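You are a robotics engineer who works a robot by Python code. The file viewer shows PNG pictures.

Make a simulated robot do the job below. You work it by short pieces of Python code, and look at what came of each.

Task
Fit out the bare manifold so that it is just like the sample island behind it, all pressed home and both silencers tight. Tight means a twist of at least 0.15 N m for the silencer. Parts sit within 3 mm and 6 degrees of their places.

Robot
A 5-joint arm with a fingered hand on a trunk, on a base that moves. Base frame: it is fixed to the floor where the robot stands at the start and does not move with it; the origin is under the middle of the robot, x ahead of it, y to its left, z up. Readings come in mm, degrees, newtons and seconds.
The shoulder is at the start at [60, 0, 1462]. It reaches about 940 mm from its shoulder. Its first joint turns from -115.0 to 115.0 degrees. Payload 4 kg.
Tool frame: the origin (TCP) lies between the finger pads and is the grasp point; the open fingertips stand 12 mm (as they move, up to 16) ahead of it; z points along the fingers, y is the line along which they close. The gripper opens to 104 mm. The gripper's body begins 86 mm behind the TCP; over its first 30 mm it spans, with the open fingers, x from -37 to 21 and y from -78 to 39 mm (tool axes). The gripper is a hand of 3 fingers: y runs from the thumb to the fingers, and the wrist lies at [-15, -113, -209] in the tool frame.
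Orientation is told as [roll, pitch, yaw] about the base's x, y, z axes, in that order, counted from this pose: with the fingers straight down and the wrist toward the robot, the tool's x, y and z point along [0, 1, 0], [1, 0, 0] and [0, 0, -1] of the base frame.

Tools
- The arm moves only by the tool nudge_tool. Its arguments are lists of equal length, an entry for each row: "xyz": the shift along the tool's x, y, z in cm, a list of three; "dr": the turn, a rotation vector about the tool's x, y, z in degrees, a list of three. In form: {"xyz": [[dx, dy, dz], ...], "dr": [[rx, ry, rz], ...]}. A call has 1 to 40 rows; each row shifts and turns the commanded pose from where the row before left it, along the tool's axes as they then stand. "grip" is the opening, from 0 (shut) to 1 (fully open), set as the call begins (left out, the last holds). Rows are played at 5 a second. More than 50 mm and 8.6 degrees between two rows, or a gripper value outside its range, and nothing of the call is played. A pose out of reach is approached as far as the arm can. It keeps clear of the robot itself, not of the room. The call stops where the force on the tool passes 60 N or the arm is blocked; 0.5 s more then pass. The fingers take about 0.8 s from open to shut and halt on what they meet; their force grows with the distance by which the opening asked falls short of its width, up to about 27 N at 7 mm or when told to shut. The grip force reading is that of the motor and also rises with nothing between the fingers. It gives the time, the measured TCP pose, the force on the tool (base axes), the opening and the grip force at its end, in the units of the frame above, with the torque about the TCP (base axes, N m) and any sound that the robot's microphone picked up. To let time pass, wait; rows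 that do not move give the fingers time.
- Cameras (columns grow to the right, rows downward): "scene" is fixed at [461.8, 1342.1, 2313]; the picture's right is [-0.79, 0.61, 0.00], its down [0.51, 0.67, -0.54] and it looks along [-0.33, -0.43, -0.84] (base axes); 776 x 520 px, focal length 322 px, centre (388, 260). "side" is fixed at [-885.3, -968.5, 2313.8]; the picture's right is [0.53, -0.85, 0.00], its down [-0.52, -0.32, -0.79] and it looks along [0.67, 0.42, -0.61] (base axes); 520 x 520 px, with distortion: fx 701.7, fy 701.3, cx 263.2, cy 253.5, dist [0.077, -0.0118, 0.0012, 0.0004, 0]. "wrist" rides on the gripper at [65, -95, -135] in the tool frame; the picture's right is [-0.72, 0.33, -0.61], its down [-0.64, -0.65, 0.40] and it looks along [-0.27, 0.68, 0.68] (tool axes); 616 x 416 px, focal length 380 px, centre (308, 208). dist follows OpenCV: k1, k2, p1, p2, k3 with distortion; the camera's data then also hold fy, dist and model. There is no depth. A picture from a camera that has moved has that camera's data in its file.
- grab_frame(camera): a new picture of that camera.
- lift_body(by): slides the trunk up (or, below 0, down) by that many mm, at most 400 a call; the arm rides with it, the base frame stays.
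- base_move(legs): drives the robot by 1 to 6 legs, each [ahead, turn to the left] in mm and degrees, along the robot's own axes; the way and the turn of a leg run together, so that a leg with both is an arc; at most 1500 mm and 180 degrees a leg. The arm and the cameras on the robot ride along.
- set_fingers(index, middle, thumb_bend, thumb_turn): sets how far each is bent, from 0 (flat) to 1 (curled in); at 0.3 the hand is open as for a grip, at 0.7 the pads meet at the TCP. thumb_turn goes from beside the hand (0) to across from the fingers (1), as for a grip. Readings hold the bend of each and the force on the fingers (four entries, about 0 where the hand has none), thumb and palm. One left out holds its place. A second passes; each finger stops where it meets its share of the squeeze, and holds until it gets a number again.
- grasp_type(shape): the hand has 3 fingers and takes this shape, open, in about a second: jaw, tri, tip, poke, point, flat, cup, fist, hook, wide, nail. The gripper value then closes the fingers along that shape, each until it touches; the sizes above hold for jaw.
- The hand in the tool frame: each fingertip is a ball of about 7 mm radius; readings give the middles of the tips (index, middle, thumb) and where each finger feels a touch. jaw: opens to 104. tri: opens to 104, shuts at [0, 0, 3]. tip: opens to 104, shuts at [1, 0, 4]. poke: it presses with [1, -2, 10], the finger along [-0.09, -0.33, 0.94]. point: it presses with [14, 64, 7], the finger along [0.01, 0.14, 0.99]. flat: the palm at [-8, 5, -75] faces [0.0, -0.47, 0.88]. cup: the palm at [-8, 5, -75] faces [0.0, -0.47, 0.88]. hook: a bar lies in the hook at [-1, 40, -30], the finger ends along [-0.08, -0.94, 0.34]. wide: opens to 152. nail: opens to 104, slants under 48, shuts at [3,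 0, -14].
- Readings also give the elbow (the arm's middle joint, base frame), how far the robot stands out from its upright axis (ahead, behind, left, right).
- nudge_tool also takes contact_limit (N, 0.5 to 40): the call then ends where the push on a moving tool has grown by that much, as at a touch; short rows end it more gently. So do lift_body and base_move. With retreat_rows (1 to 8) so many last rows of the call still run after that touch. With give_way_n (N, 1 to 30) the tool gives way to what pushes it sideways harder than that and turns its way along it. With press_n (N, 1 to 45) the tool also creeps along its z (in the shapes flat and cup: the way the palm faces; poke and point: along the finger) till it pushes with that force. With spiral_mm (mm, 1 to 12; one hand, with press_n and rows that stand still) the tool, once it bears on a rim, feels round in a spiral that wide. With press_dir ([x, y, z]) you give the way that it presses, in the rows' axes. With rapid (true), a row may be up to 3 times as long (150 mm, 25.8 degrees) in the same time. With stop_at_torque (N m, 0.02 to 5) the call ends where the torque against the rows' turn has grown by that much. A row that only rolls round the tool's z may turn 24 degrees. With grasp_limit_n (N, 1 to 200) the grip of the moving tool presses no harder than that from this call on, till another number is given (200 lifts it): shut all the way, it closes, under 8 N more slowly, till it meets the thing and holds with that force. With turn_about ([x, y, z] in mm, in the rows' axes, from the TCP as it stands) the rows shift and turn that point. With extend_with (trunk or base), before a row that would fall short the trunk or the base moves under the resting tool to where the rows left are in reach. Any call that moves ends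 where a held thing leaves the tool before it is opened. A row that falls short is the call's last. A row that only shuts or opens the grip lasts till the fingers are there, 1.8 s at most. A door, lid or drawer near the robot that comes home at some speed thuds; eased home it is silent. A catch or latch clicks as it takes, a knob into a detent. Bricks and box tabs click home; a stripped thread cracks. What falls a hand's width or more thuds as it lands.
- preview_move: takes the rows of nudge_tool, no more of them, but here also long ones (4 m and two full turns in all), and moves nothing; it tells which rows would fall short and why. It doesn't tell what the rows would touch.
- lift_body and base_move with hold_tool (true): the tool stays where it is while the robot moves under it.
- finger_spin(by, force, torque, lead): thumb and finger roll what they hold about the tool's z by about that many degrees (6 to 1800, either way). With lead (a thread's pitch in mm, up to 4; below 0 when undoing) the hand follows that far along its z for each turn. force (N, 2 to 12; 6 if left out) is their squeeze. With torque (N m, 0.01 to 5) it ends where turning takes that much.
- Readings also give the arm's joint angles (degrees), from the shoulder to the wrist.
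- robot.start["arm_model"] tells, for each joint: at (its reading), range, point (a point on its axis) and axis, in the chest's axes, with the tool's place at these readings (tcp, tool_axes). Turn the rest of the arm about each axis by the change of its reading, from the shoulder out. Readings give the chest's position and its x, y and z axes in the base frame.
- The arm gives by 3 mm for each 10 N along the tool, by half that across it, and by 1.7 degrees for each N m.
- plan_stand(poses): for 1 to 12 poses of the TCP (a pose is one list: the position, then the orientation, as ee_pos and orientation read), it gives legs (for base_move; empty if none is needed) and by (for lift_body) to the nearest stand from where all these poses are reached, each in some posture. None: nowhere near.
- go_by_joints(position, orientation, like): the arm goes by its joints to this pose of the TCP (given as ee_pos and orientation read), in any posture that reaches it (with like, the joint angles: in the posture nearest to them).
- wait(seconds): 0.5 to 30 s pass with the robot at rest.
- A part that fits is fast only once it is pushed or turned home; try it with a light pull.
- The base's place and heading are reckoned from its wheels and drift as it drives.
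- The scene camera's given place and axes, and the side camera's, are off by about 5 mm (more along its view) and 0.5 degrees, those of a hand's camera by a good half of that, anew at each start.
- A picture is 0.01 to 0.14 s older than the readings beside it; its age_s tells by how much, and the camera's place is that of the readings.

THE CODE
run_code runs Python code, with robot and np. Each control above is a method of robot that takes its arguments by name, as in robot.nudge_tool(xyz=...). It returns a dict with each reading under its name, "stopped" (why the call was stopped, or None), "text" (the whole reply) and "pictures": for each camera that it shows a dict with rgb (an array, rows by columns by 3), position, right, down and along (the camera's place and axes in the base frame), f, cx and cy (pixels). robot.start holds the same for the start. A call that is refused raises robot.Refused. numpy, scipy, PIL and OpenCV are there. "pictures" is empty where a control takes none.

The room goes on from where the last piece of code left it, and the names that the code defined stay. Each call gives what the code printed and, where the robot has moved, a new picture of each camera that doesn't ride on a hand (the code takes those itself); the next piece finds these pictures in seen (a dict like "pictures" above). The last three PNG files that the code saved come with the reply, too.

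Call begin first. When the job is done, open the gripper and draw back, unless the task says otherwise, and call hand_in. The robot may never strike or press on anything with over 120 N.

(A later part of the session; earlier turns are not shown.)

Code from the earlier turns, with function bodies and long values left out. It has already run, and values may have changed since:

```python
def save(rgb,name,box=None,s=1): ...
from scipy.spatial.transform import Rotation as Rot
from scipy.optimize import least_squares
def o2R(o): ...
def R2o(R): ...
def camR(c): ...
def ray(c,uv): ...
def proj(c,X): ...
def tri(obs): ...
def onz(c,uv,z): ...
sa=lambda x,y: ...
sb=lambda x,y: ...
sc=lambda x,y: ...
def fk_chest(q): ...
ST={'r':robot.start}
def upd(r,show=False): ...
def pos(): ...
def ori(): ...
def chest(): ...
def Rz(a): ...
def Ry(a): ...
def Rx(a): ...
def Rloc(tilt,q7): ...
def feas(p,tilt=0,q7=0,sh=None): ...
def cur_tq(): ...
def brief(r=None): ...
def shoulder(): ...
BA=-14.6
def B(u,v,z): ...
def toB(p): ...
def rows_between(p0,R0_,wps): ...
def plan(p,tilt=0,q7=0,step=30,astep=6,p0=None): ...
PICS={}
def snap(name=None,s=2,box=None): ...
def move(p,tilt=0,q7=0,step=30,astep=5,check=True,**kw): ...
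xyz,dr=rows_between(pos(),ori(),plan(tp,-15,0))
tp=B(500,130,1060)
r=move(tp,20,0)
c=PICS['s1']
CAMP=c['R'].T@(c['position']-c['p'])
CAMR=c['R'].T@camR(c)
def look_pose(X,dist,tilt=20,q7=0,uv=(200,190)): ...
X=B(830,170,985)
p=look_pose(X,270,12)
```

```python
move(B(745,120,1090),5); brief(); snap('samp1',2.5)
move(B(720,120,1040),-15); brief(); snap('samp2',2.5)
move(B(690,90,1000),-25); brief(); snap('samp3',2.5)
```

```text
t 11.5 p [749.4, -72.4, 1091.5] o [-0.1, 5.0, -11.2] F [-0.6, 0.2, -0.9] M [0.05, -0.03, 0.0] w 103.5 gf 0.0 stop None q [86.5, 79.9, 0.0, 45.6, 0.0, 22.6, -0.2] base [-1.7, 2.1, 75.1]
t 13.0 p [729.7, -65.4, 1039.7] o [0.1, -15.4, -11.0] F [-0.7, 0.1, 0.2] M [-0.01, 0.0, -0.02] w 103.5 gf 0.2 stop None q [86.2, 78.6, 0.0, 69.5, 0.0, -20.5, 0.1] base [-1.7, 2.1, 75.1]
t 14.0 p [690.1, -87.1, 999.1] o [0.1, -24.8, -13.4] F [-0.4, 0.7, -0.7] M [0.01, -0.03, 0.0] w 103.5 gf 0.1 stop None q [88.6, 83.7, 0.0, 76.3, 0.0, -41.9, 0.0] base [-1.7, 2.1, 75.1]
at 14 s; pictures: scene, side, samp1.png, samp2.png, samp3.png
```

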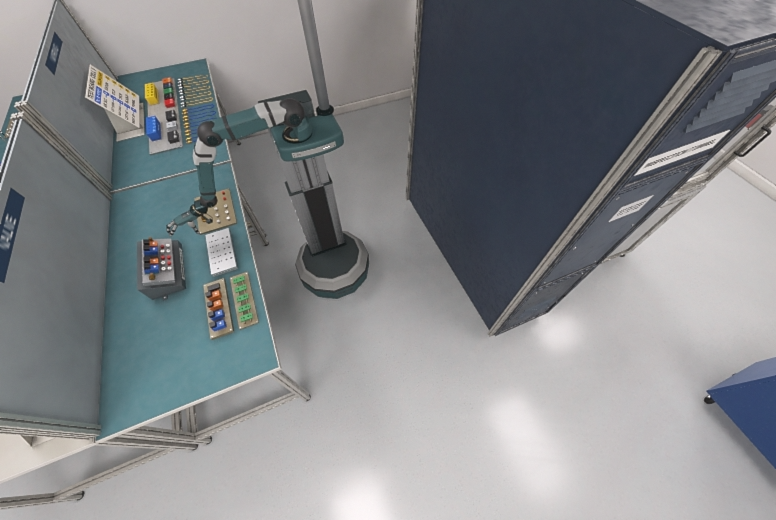

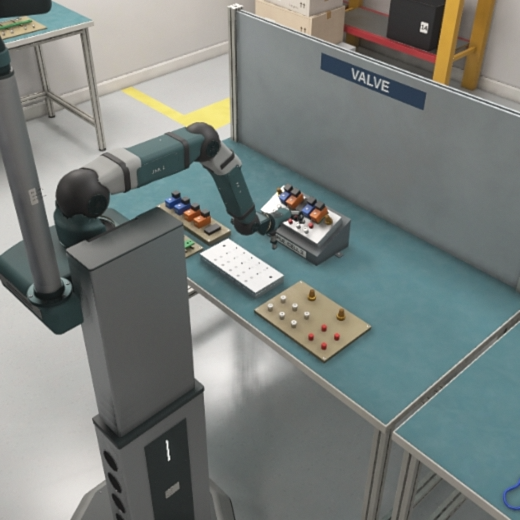

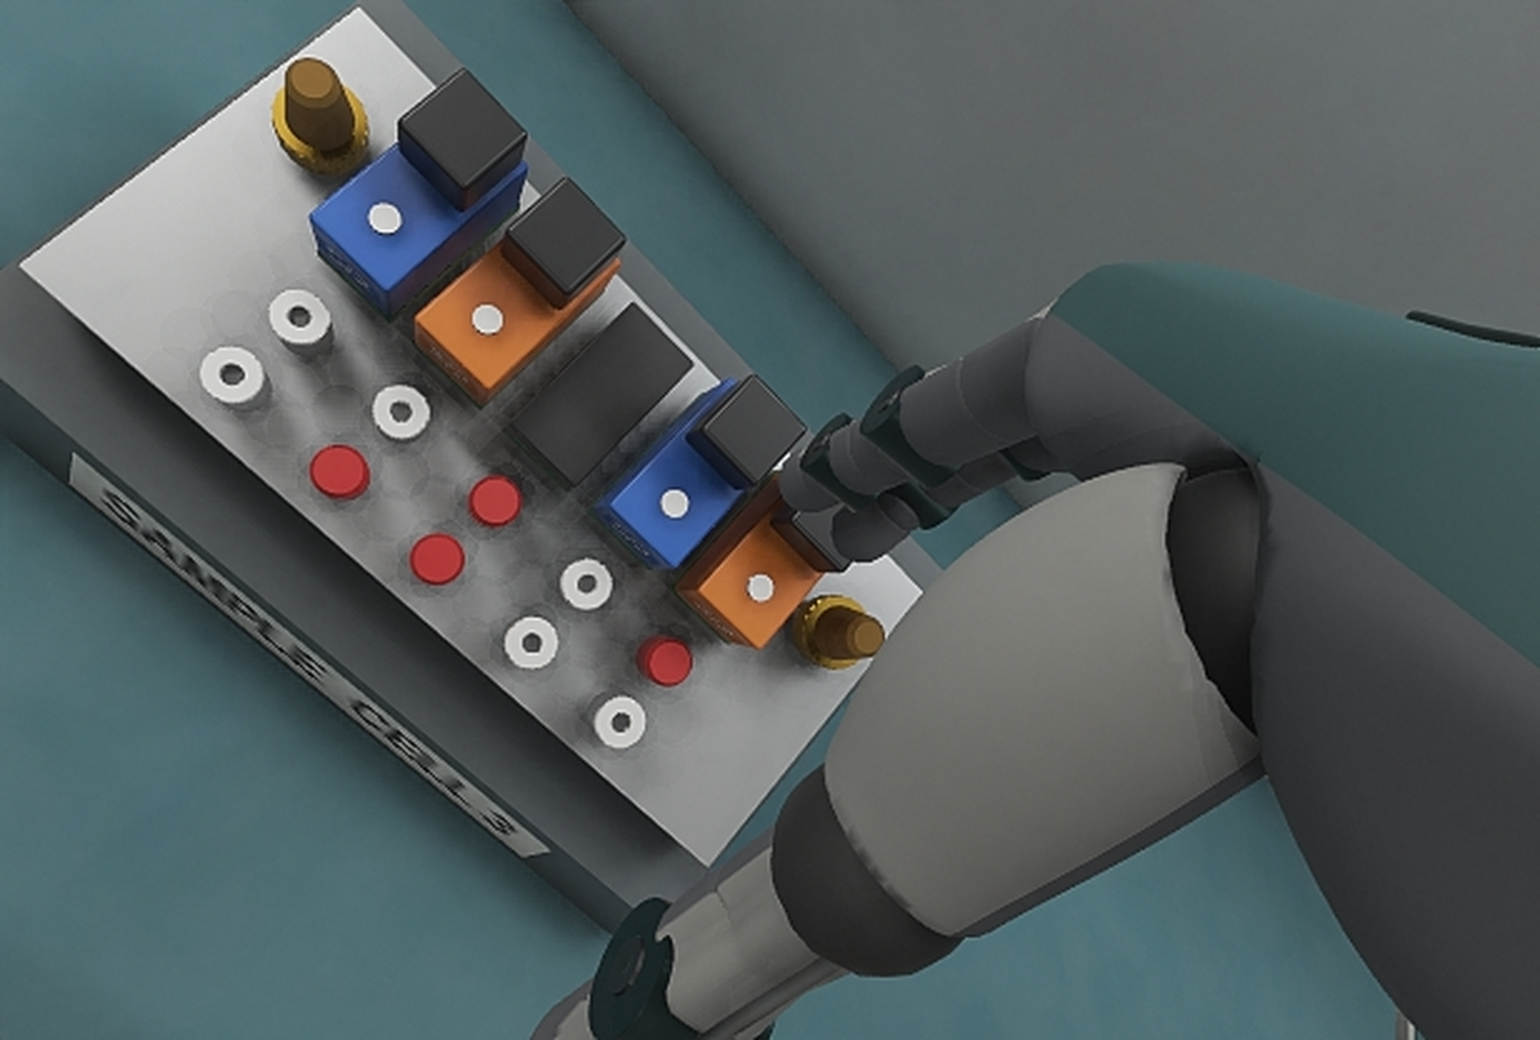

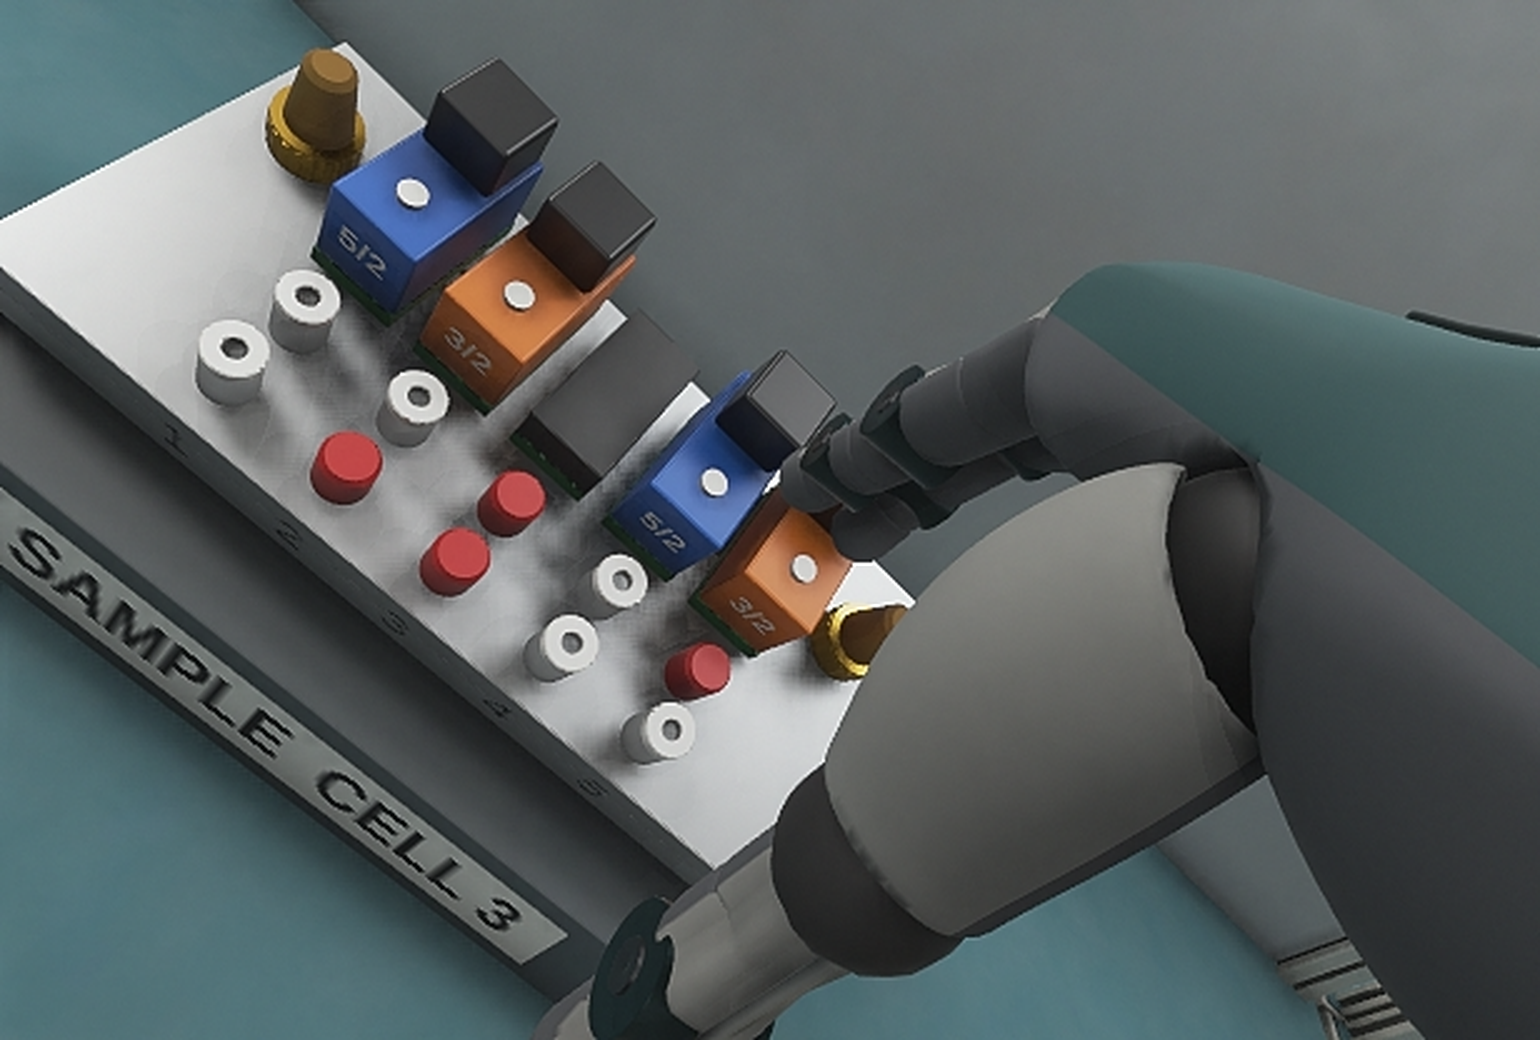

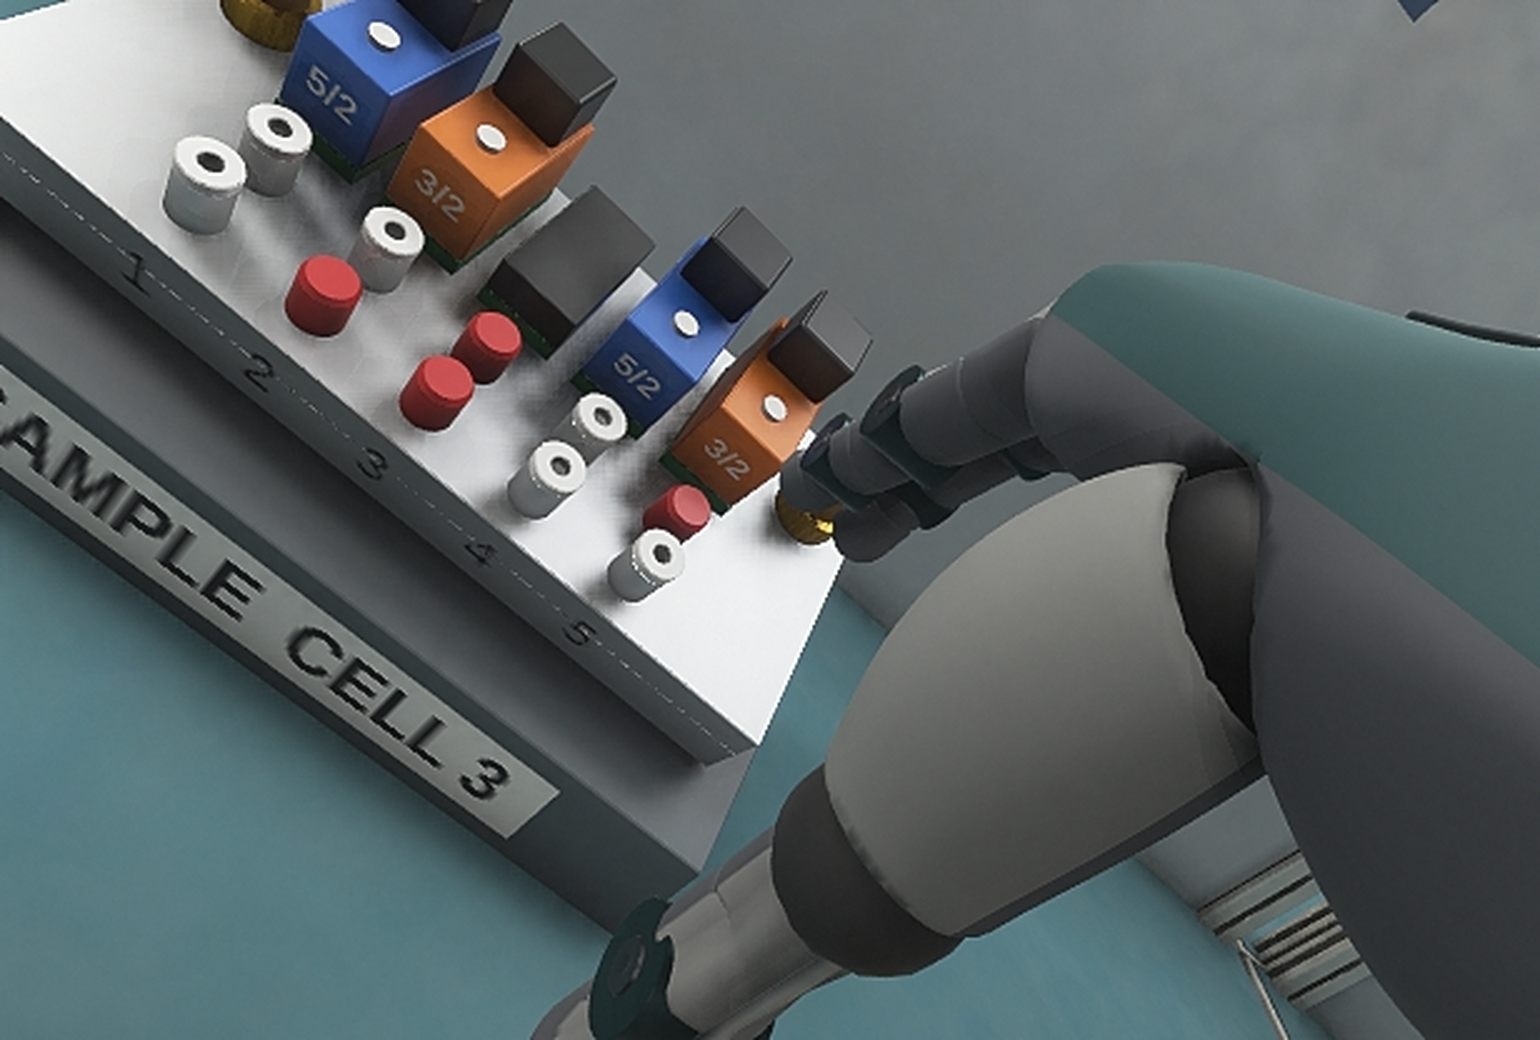

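```python
move(B(560,300,1060),10)
p=look_pose(B(560,500,900),330,25,uv=(200,180)); print(toB(p)); move(p,25); brief(); snap('tray1',2.5)
p=look_pose(B(490,480,905),200,10,uv=(190,170)); print(toB(p)); p[2]=max(p[2],975); move(p,10); brief(); snap('tray2',2.5)
p=look_pose(B(630,480,905),250,0,uv=(190,170)); print(toB(p)); p[2]=max(p[2],1000); move(p,0); brief(); snap('tray3',2.5)
```

```text
[ 552.36  427.73 1060.08]
t 17.7 p [641.2, 275.1, 1060.7] o [0.0, 25.4, 18.1] F [-0.1, 0.0, 0.5] M [-0.02, -0.01, 0.03] w 103.5 gf 0.1 stop None q [57.4, 80.8, 0.0, 45.6, 0.0, 41.8, -0.2] base [-1.7, 2.1, 75.1]
[505.69 411.28 932.8 ]
t 19.0 p [593.6, 270.9, 975.6] o [0.2, 9.8, 18.5] F [-0.5, -0.1, 0.7] M [0.04, 0.04, -0.02] w 103.5 gf 0.1 stop None q [56.4, 78.0, 0.0, 74.0, 0.0, 0.8, 0.4] base [-1.7, 2.1, 75.1]
[607.63 392.98 967.42]
t 20.2 p [688.0, 229.1, 999.4] o [0.0, 0.0, 13.1] F [-0.3, -0.4, 0.4] M [0.01, 0.01, -0.03] w 103.5 gf 0.1 stop None q [62.2, 81.8, 0.0, 62.2, 0.0, -1.0, 0.0] base [-1.7, 2.1, 75.1]
at 20 s; pictures: scene, side, tray1.png, tray2.png, tray3.png
```

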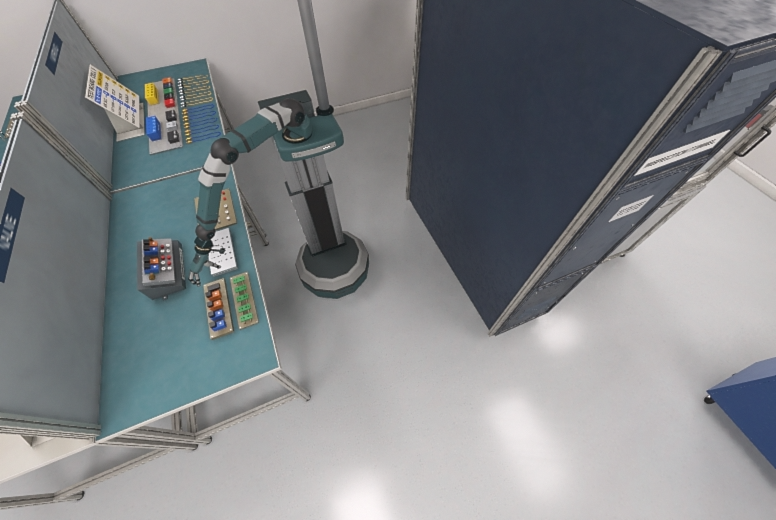

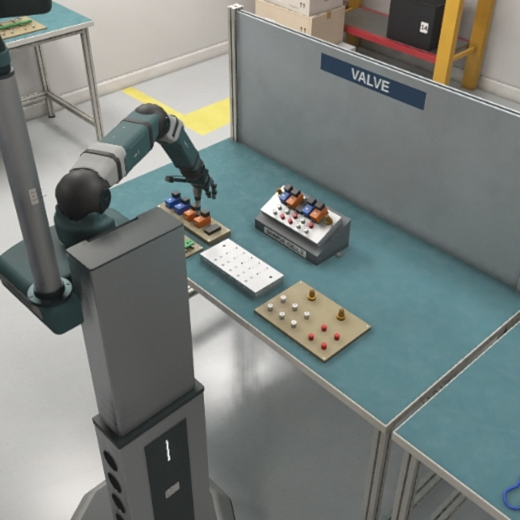

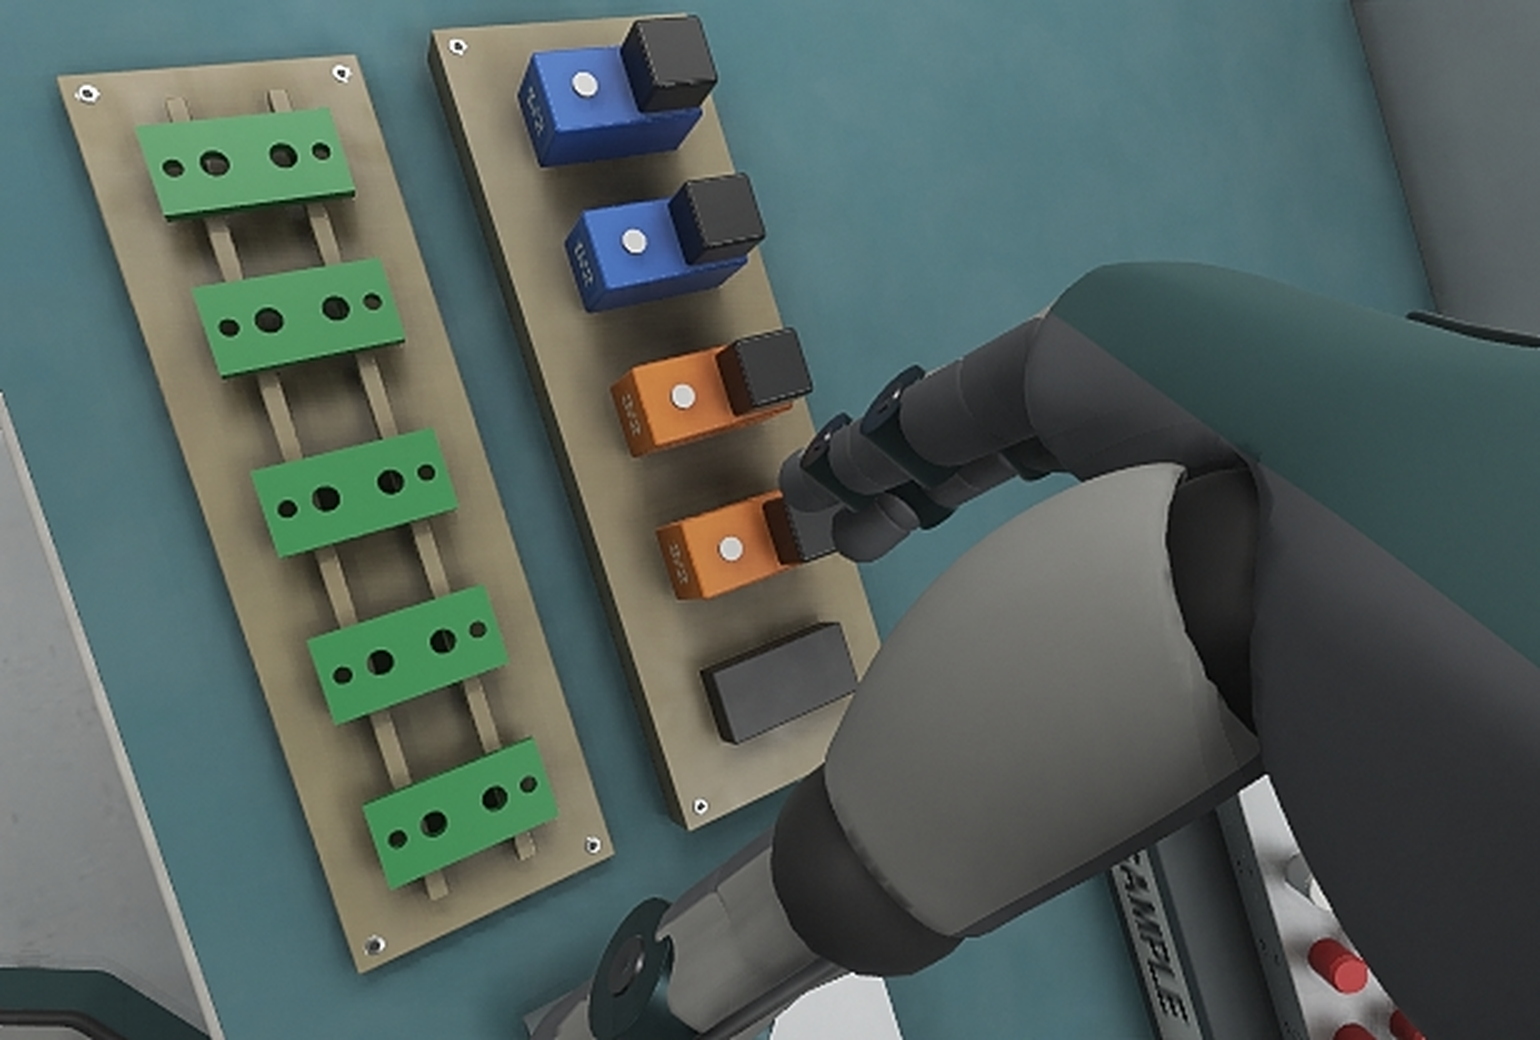

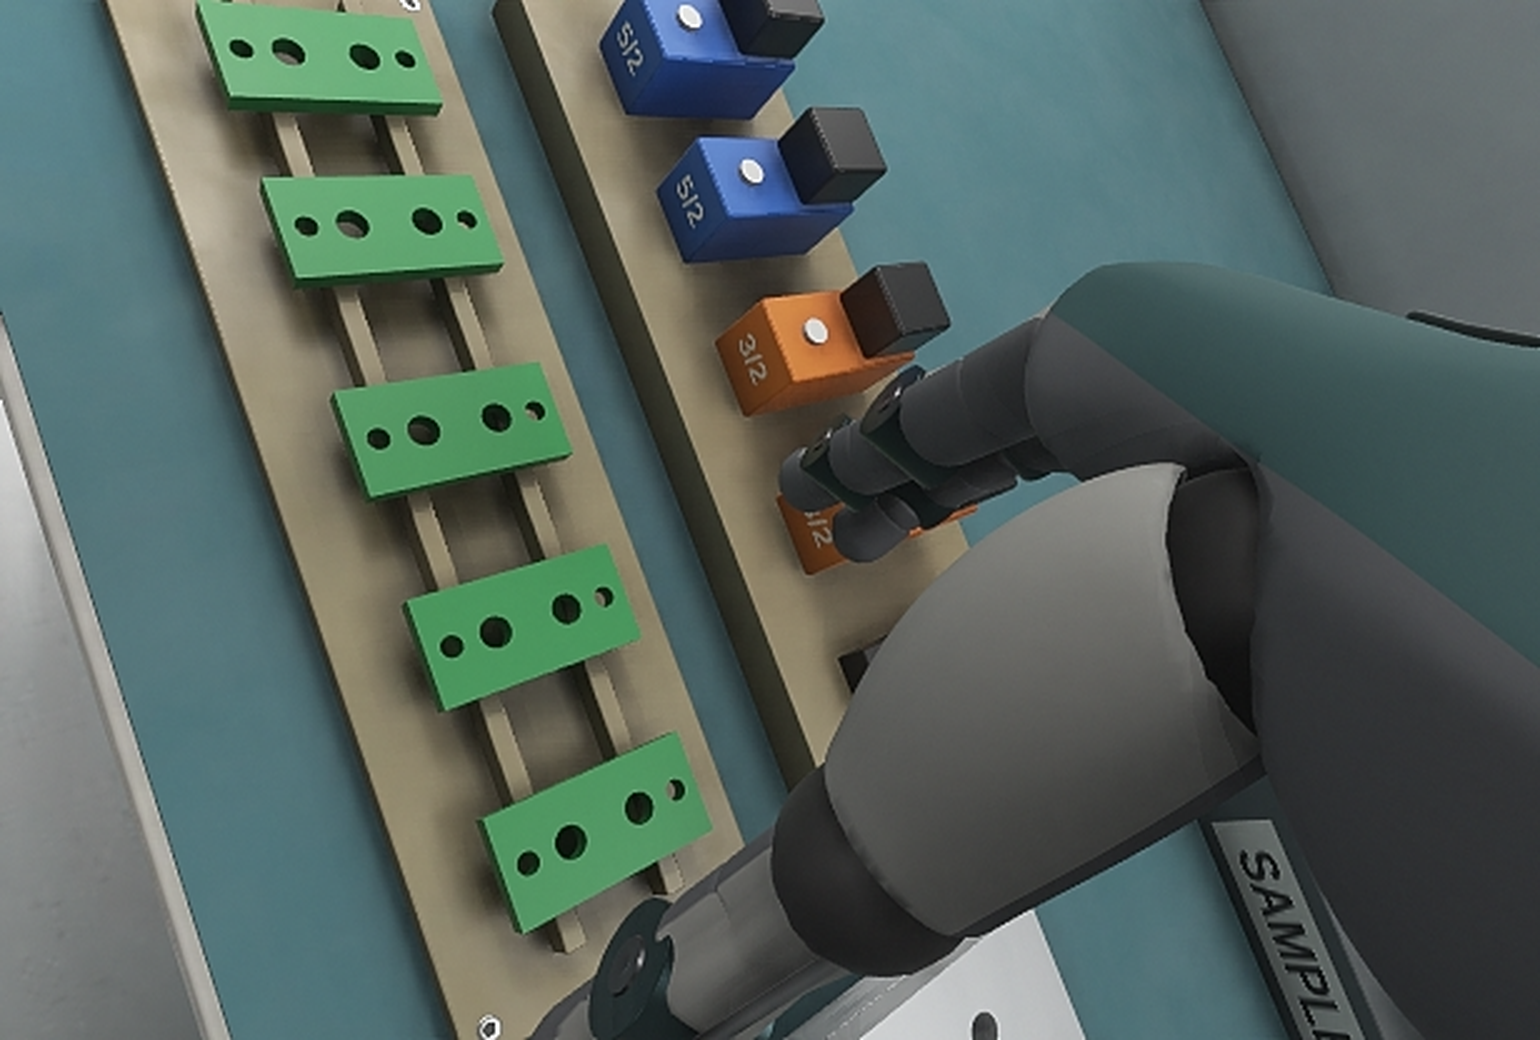

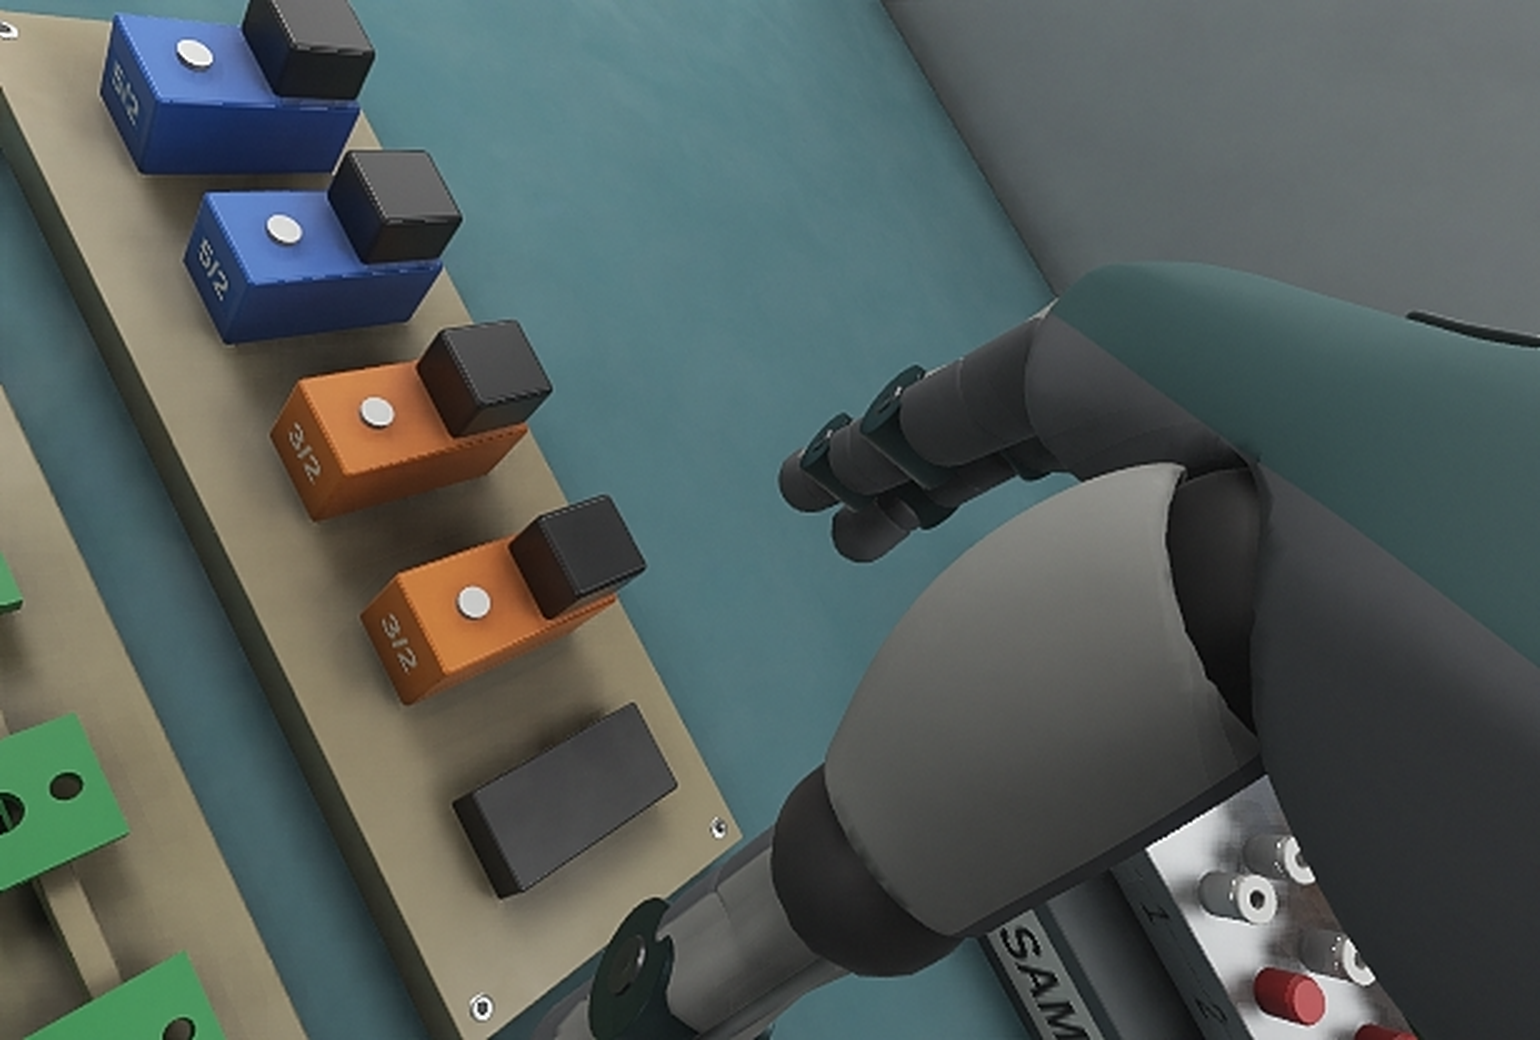

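```python
move(B(560,250,1050),10)
M0=B(555,178,905)
views=[(20,0,300,(215,175)),(0,0,280,(215,175)),(40,0,280,(215,175)),(-15,0,290,(215,175)),(25,30,290,(200,175)),(25,-30,290,(200,175)),(10,55,300,(200,175)),(30,-55,300,(200,175)),(10,0,220,(200,175)),(30,0,380,(150,120))]
for i,(t,q,d,uv) in enumerate(views):
    p=look_pose(M0,d,t,q,uv); print(i,toB(p),end=' ')
    R=feas(p,t,q); low=min((p+R@np.array(k))[2] for k in ([0,-68,11],[6,74,11],[-11,74,11],[65,-95,-135]))
    if low<945: p[2]+=945-low
    try: move(p,t,q)
    except RuntimeError as e: print(str(e)[:100]); continue
    robot.wait(seconds=0.5); upd(robot.wait(seconds=0.5)); brief(); snap('cal%d'%i,1)
def sheet(names,fn,cols=3,s=1):
    ims=[PICS[n]['rgb'] for n in names if n in PICS]
    while len(ims)%cols: ims.append(np.zeros_like(ims[0]))
    save(np.vstack([np.hstack(ims[i:i+cols]) for i in range(0,len(ims),cols)]),fn,None,s)
import os
for i in range(10):
    if os.path.exists('cal%d.png'%i): os.remove('cal%d.png'%i)
sheet(['cal%d'%i for i in range(10)],'sheet.png')
```

```text
0 [ 500.82  121.01 1028.54] t 24.3 p [515.4, -8.6, 1029.9] o [0.0, 20.3, -9.2] F [0.2, 1.5, -0.3] M [0.02, -0.01, 0.02] w 103.5 gf 0.1 stop None q [84.5, 62.2, 0.0, 98.4, 0.0, 2.6, -0.1] base [-1.7, 2.1, 75.1]
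1 [474.89 118.19 985.48] t 26.7 p [488.1, -6.1, 985.7] o [0.0, 0.2, -9.5] F [-0.6, 0.4, 0.3] M [0.02, 0.0, 0.03] w 103.5 gf 0.1 stop None q [84.7, 69.0, 0.0, 111.6, 0.0, -37.4, 0.0] base [-1.7, 2.1, 75.1]
2 [ 546.27  124.61 1021.38] t 29.7 p [560.7, -16.6, 1020.4] o [0.0, 39.8, -9.4] F [-0.1, 0.7, 0.6] M [-0.01, -0.02, -0.03] w 103.5 gf 0.0 stop None q [84.6, 77.3, 0.0, 62.5, 0.0, 43.0, 0.0] base [-1.7, 2.1, 75.1]
3 [448.92 116.12 966.45] t 33.3 p [463.5, -0.8, 973.7] o [0.0, -14.7, -9.4] F [0.1, 0.0, 1.2] M [0.01, 0.01, 0.02] w 103.5 gf 0.0 stop None q [84.6, 77.4, 0.0, 116.7, 0.0, -65.8, 0.0] base [-1.7, 2.1, 75.1]
4 [ 492.02  127.71 1019.61] t 36.7 p [506.1, -1.1, 1020.8] o [6.7, 26.3, -36.5] F [0.5, 0.7, 1.1] M [-0.01, -0.03, 0.0] w 103.5 gf 0.0 stop None q [85.6, 63.7, 0.0, 97.9, 0.0, 6.3, 29.7] base [-1.7, 2.1, 75.1]
5 [ 553.84  119.02 1032.09] t 40.6 p [567.6, -24.8, 1029.8] o [-6.7, 26.3, 18.3] F [0.0, 0.5, -0.6] M [0.0, 0.0, 0.01] w 103.5 gf 0.1 stop None q [83.3, 68.5, 0.0, 80.1, 0.0, 19.3, -30.0] base [-1.7, 2.1, 75.1]
6 [ 445.74  143.26 1000.39] t 45.7 p [468.7, 26.1, 1001.5] o [23.3, 19.2, -52.5] F [-1.3, -0.6, 0.3] M [-0.02, 0.03, -0.01] w 103.5 gf 0.0 stop None q [84.0, 65.3, 0.0, 116.2, 0.0, -28.7, 55.0] base [-1.7, 2.1, 75.1]
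7 [ 586.69  137.43 1044.98] t 51.7 p [600.9, -14.7, 1044.0] o [-6.9, 32.7, 45.7] F [0.6, 0.5, -0.1] M [0.0, 0.01, -0.03] w 103.5 gf 0.0 stop None q [80.4, 72.6, 0.0, 67.0, 0.0, 33.2, -54.6] base [-1.7, 2.1, 75.1]
8 [524.27 114.88 949.79] t 55.6 p [535.9, -22.0, 968.9] o [0.0, 10.0, -10.3] F [0.0, 0.0, 0.0] M [0.01, 0.01, 0.01] w 103.5 gf 0.1 stop None q [85.5, 71.9, 0.0, 94.8, 0.0, -13.8, 0.0] base [-1.7, 2.1, 75.1]
9 [ 500.66   56.32 1111.14] t 58.4 p [501.2, -69.3, 1112.3] o [-0.1, 30.2, -16.7] F [0.3, -0.5, -0.7] M [-0.01, -0.02, 0.03] w 103.5 gf 0.0 stop None q [91.7, 53.3, 0.0, 95.9, 0.0, 24.0, 0.2] base [-1.7, 2.1, 75.1]
at 58 s; pictures: scene, side, sheet.png
```

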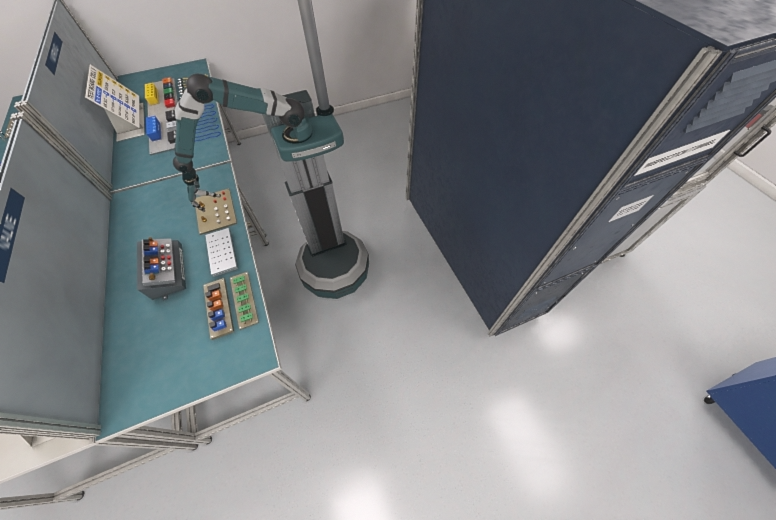

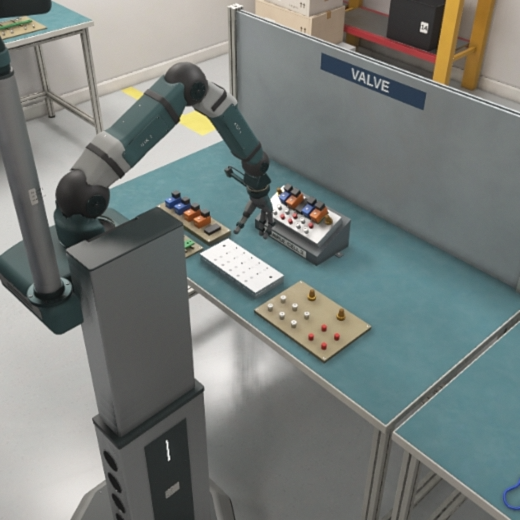

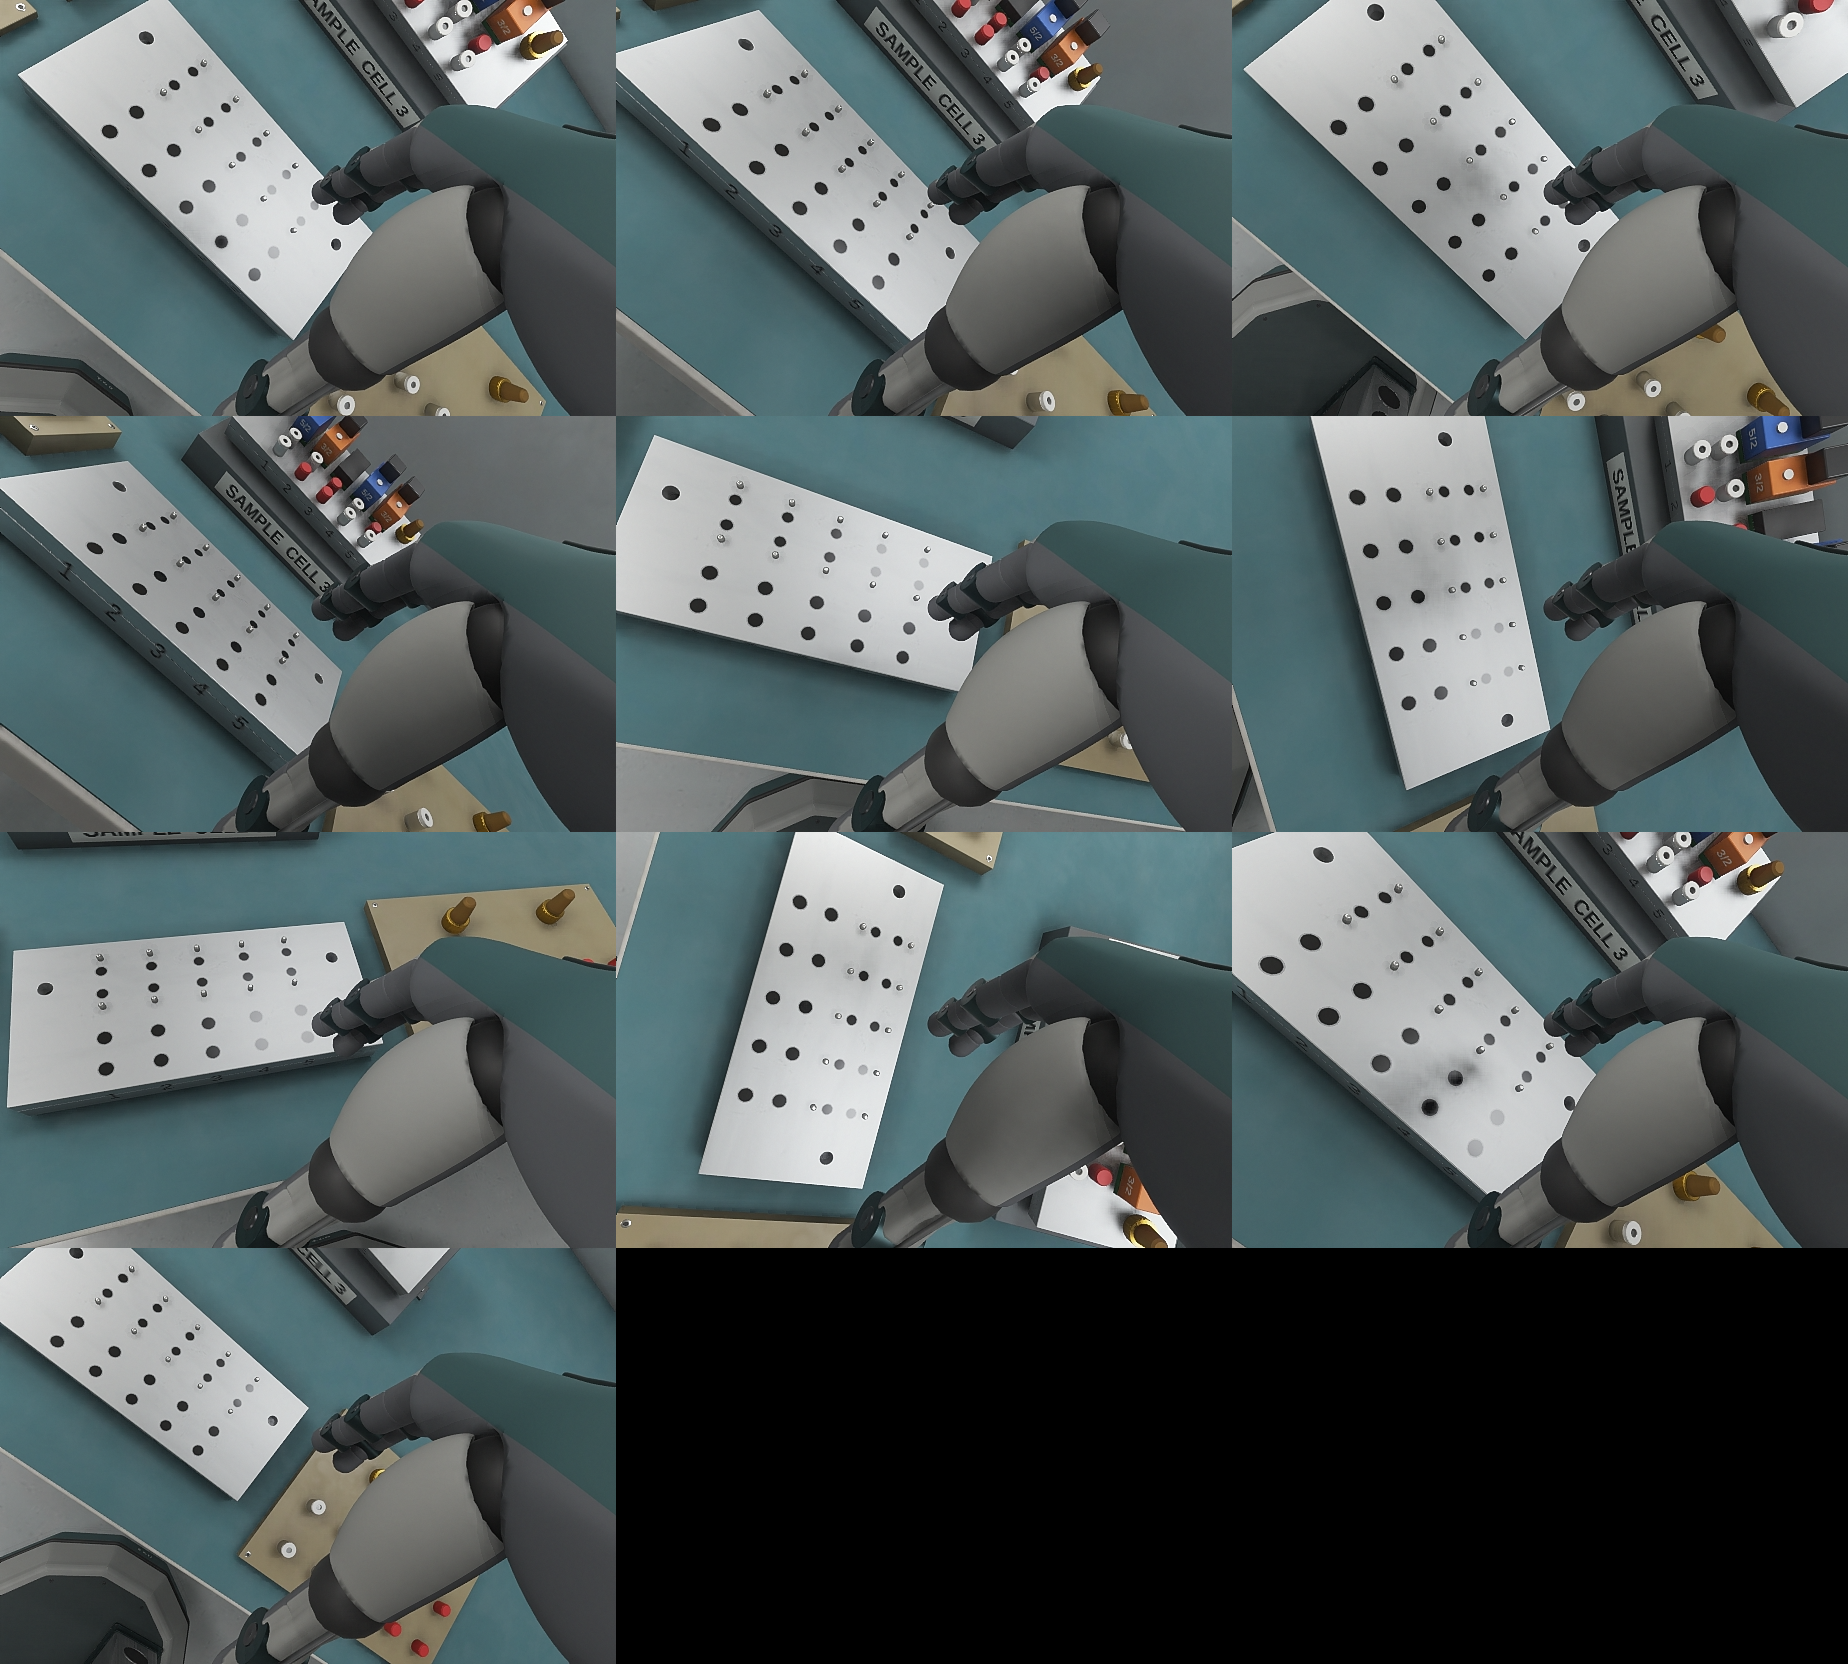

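```python
from scipy.ndimage import map_coordinates, gaussian_filter
HE={'p':CAMP.copy(),'R':CAMR.copy(),'f':380.2,'cx':307.5,'cy':207.5}
def cam(c,he=None):
    he=he or HE; R=c['R']@he['R']
    return {'position':c['p']+c['R']@he['p'],'right':R[:,0],'down':R[:,1],'along':R[:,2],'f':he['f'],'cx':he['cx'],'cy':he['cy'],'rgb':c['rgb']}
def gray(c): return c['rgb'].astype(float).mean(2)
# hand mask (jaw open) from temporal constancy
stack=np.array([PICS['cal%d'%i]['rgb'] for i in range(10)]+[PICS[n]['rgb'] for n in('tray1','tray2','tray3','samp1')],float)
def fit_circle(K,X,r0,img=None,sign=1,rng=2.0,n=48,mincon=6):
    # circle on a horizontal plane; sign=1: dark inside
    img=gray(K) if img is None else img
    X=np.array(X,float).copy(); r=r0
    for it in range(3):
        th=np.linspace(0,2*np.pi,n,endpoint=False); rs=np.arange(max(r-rng,.3),r+rng,0.05)
        P_=X[None,None]+np.stack([np.outer(np.cos(th),rs),np.outer(np.sin(th),rs),np.zeros((n,len(rs)))],-1)
        uv=proj(K,P_.reshape(-1,3))
        if uv.min()<1 or uv[:,0].max()>614 or uv[:,1].max()>414: return None
        v=map_coordinates(img,[uv[:,1],uv[:,0]],order=1).reshape(n,-1)
        g=sign*np.gradient(gaussian_filter(v,(0,6),mode='nearest'),axis=1)/0.05
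        k=g.argmax(1); con=g.max(1); pts=P_[np.arange(n),k,:2]
        ok=(k>0)&(k<len(rs)-1)&(con>mincon)
        if ok.sum()<n*.6: return None
        f=lambda a:np.hypot(*(pts[ok]-a[:2]).T)-a[2]
        s=least_squares(f,[X[0],X[1],r],loss='soft_l1',f_scale=.1); X[:2]=s.x[:2]; r=s.x[2]; rng=max(rng*.7,1.2)
    return X,r,float(np.sqrt(np.mean(f(s.x)**2)))
lab=[(240,306),(310,376),(377,443),(440,506),(500,566),(289,271),(356,339),(418,405),(478,466),(535,526),(358,220),(419,287),(477,350),(533,410),(587,468),(392,195),(451,260),(507,323),(561,382),(612,439),(308,135),(652,510)]
K=cam(PICS['s1'])
print(tri([(K,sc(240,306)),(cam(PICS['cal7']),(800-616,902-832)),(cam(PICS['cal3']),(95,548-416))]))
zt=tri([(K,sc(289,271)),(cam(PICS['cal7']),(831-616,914-832)),(cam(PICS['cal3']),(120,538-416))]);print(zt)
PT=np.array([onz(K,sc(*l),zt[0][2]) for l in lab]); RAD=[5]*10+[4]*10+[5]*2
names=['s1']+['cal%d'%i for i in range(10)]
def collect():
    obs=[]
    for n in names:
        K=cam(PICS[n]); cnt=0
        for j,X in enumerate(PT):
            f=fit_circle(K,X,RAD[j],rng=3)
            if f and f[2]<.25 and abs(f[1]-RAD[j])<.8: obs.append((n,j,proj(K,f[0])[0],f[1])); cnt+=1
        print(n,cnt,end='; ')
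    return obs
obs=collect()
print([round(np.mean([o[3] for o in obs if o[1]==j]),2) for j in range(22)])
```

```text
(array([571.57, 111.39, 891.49]), [0.4, 0.2, 0.5])
(array([594.64, 104.68, 892.44]), [0.2, 0.5, 0.6])
s1 22; cal0 21; cal1 22; cal2 20; cal3 11; cal4 21; cal5 22; cal6 22; cal7 22; cal8 22; cal9 21; [np.float64(5.02), np.float64(5.01), np.float64(5.04), np.float64(5.06), np.float64(5.11), np.float64(5.03), np.float64(5.01), np.float64(5.05), np.float64(5.06), np.float64(5.1), np.float64(4.04), np.float64(4.03), np.float64(4.1), np.float64(4.15), np.float64(4.2), np.float64(4.0), np.float64(4.04), np.float64(4.1), np.float64(4.13), np.float64(4.2), np.float64(5.37), np.float64(5.36)]
at 58 s; pictures: none, as the robot has not moved
```

```python
def bundle(obs,PT,sp=.3,sr=.08,freef=False):
    nv=len(names); ni={n:i for i,n in enumerate(names)}
    def unpack(x):
        he=dict(HE); he['p']=CAMP+x[:3]; he['R']=CAMR@Rot.from_rotvec(np.radians(x[3:6])).as_matrix()
        if freef: he['f']=380.2+x[6]; he['cx']=307.5+x[7]; he['cy']=207.5+x[8]
        return he,x[9:9+6*nv].reshape(nv,6),x[9+6*nv:].reshape(-1,3)
    byv={n:([o[1] for o in obs if o[0]==n],np.array([o[2] for o in obs if o[0]==n])) for n in names}
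    def res(x):
        he,dv,Pt=unpack(x); out=[]
        for n in names:
            c=PICS[n]; d=dv[ni[n]]
            K=cam({'p':c['p']+d[:3],'R':Rot.from_rotvec(np.radians(d[3:])).as_matrix()@c['R'],'rgb':None},he)
            out.append(((proj(K,Pt[byv[n][0]])-byv[n][1])/.12).ravel())
        out+= [(dv[:,:3]/sp).ravel(),(dv[:,3:]/sr).ravel(),x[6:9]/5]
        return np.concatenate(out)
    s=least_squares(res,np.r_[np.zeros(9+6*nv),PT.ravel()],loss='soft_l1',f_scale=2)
    he,dv,Pt=unpack(s.x); r=res(s.x)[:2*len(obs)]*.12
    C=np.linalg.inv(s.jac.T@s.jac)
    print('rms px',r.std(),'he',he['p'],s.x[3:9],'sd',np.sqrt(np.diag(C))[:9]); print(dv)
    return he,Pt
he,PT=bundle(obs,PT); HE.update(he); obs=collect()
he2,PT2=bundle(obs,PT,freef=True)
he,PT=bundle(obs,PT); HE.update(he)
print(toB(PT))
```

```text
rms px 0.03556924801929253 he [  62.5   -90.87 -127.01] [ 0.01 -0.    0.08 -0.   -0.   -0.  ] sd [0.43 0.66 0.79 0.08 0.07 0.14 5.   5.   5.  ]
[[ 0.24 -0.98 -0.08 -0.08 -0.04  0.2 ]
 [-0.16 -0.01 -0.37 -0.02  0.06  0.04]
 [ 0.09  0.12 -0.76  0.    0.02 -0.  ]
 [-0.06  0.12  0.14  0.02  0.01  0.02]
 [ 0.07 -0.22 -0.16 -0.    0.01 -0.01]
 [ 1.1   0.16 -1.13 -0.03  0.01 -0.09]
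 [-0.25 -0.12  0.97  0.01  0.03  0.03]
 [-1.04 -0.1   0.26 -0.05 -0.   -0.08]
 [-0.07  0.18  0.21  0.05  0.   -0.14]
 [ 0.46  1.04  0.69  0.01 -0.01  0.07]
 [-0.26 -0.13  0.02  0.03  0.04 -0.06]]
s1 22; cal0 21; cal1 22; cal2 20; cal3 12; cal4 21; cal5 22; cal6 22; cal7 22; cal8 22; cal9 21; rms px 0.03538507775942988 he [  62.56  -91.1  -127.22] [ 0.03  0.01  0.08  0.74  0.22 -0.05] sd [0.47 0.79 0.86 0.09 0.08 0.14 1.31 0.61 0.37]
[[ 0.21 -0.99 -0.04 -0.08 -0.04  0.2 ]
 [-0.17 -0.02 -0.36 -0.02  0.06  0.04]
 [ 0.07  0.11 -0.78  0.    0.01 -0.  ]
 [-0.05  0.1   0.11  0.02  0.02  0.02]
 [ 0.09 -0.23 -0.16 -0.    0.02 -0.01]
 [ 1.09  0.16 -1.14 -0.03  0.01 -0.09]
 [-0.26 -0.12  0.95  0.01  0.02  0.03]
 [-1.08 -0.11  0.27 -0.05 -0.01 -0.08]
 [-0.06  0.18  0.21  0.06  0.   -0.14]
 [ 0.47  1.03  0.63  0.01 -0.01  0.07]
 [-0.24 -0.09  0.01  0.04  0.04 -0.06]]
rms px 0.03533719158785804 he [  62.47  -90.84 -127.  ] [ 0.01 -0.01  0.06  0.   -0.   -0.  ] sd [0.43 0.65 0.79 0.08 0.07 0.14 5.   5.   5.  ]
[[ 0.24 -0.98 -0.08 -0.08 -0.04  0.2 ]
 [-0.16 -0.02 -0.37 -0.02  0.06  0.04]
 [ 0.07  0.12 -0.77  0.    0.02 -0.  ]
 [-0.06  0.11  0.13  0.02  0.01  0.02]
 [ 0.09 -0.22 -0.15  0.    0.02 -0.01]
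 [ 1.1   0.16 -1.14 -0.03  0.01 -0.09]
 [-0.26 -0.12  0.96  0.01  0.03  0.03]
 [-1.04 -0.1   0.26 -0.05 -0.   -0.08]
 [-0.07  0.18  0.21  0.05  0.   -0.14]
 [ 0.45  1.05  0.68  0.01 -0.01  0.07]
 [-0.25 -0.13  0.02  0.03  0.03 -0.06]]
[[524.6  249.5  890.41]
 [524.11 212.58 890.43]
 [523.61 175.65 890.46]
 [523.12 138.73 890.48]
 [522.64 101.81 890.46]
 [548.54 249.18 890.39]
 [548.05 212.25 890.42]
 [547.56 175.34 890.43]
 [547.06 138.43 890.46]
 [546.56 101.52 890.47]
 [585.42 248.65 890.35]
 [584.9  211.72 890.43]
 [584.47 174.82 890.34]
 [583.93 137.87 890.39]
 [583.43 100.97 890.44]
 [605.38 248.39 890.34]
 [604.91 211.48 890.34]
 [604.41 174.55 890.35]
 [603.97 137.61 890.28]
 [603.44 100.69 890.36]
 [595.99 287.54 889.76]
 [593.02  61.95 889.76]]
at 58 s; pictures: none, as the robot has not moved
```

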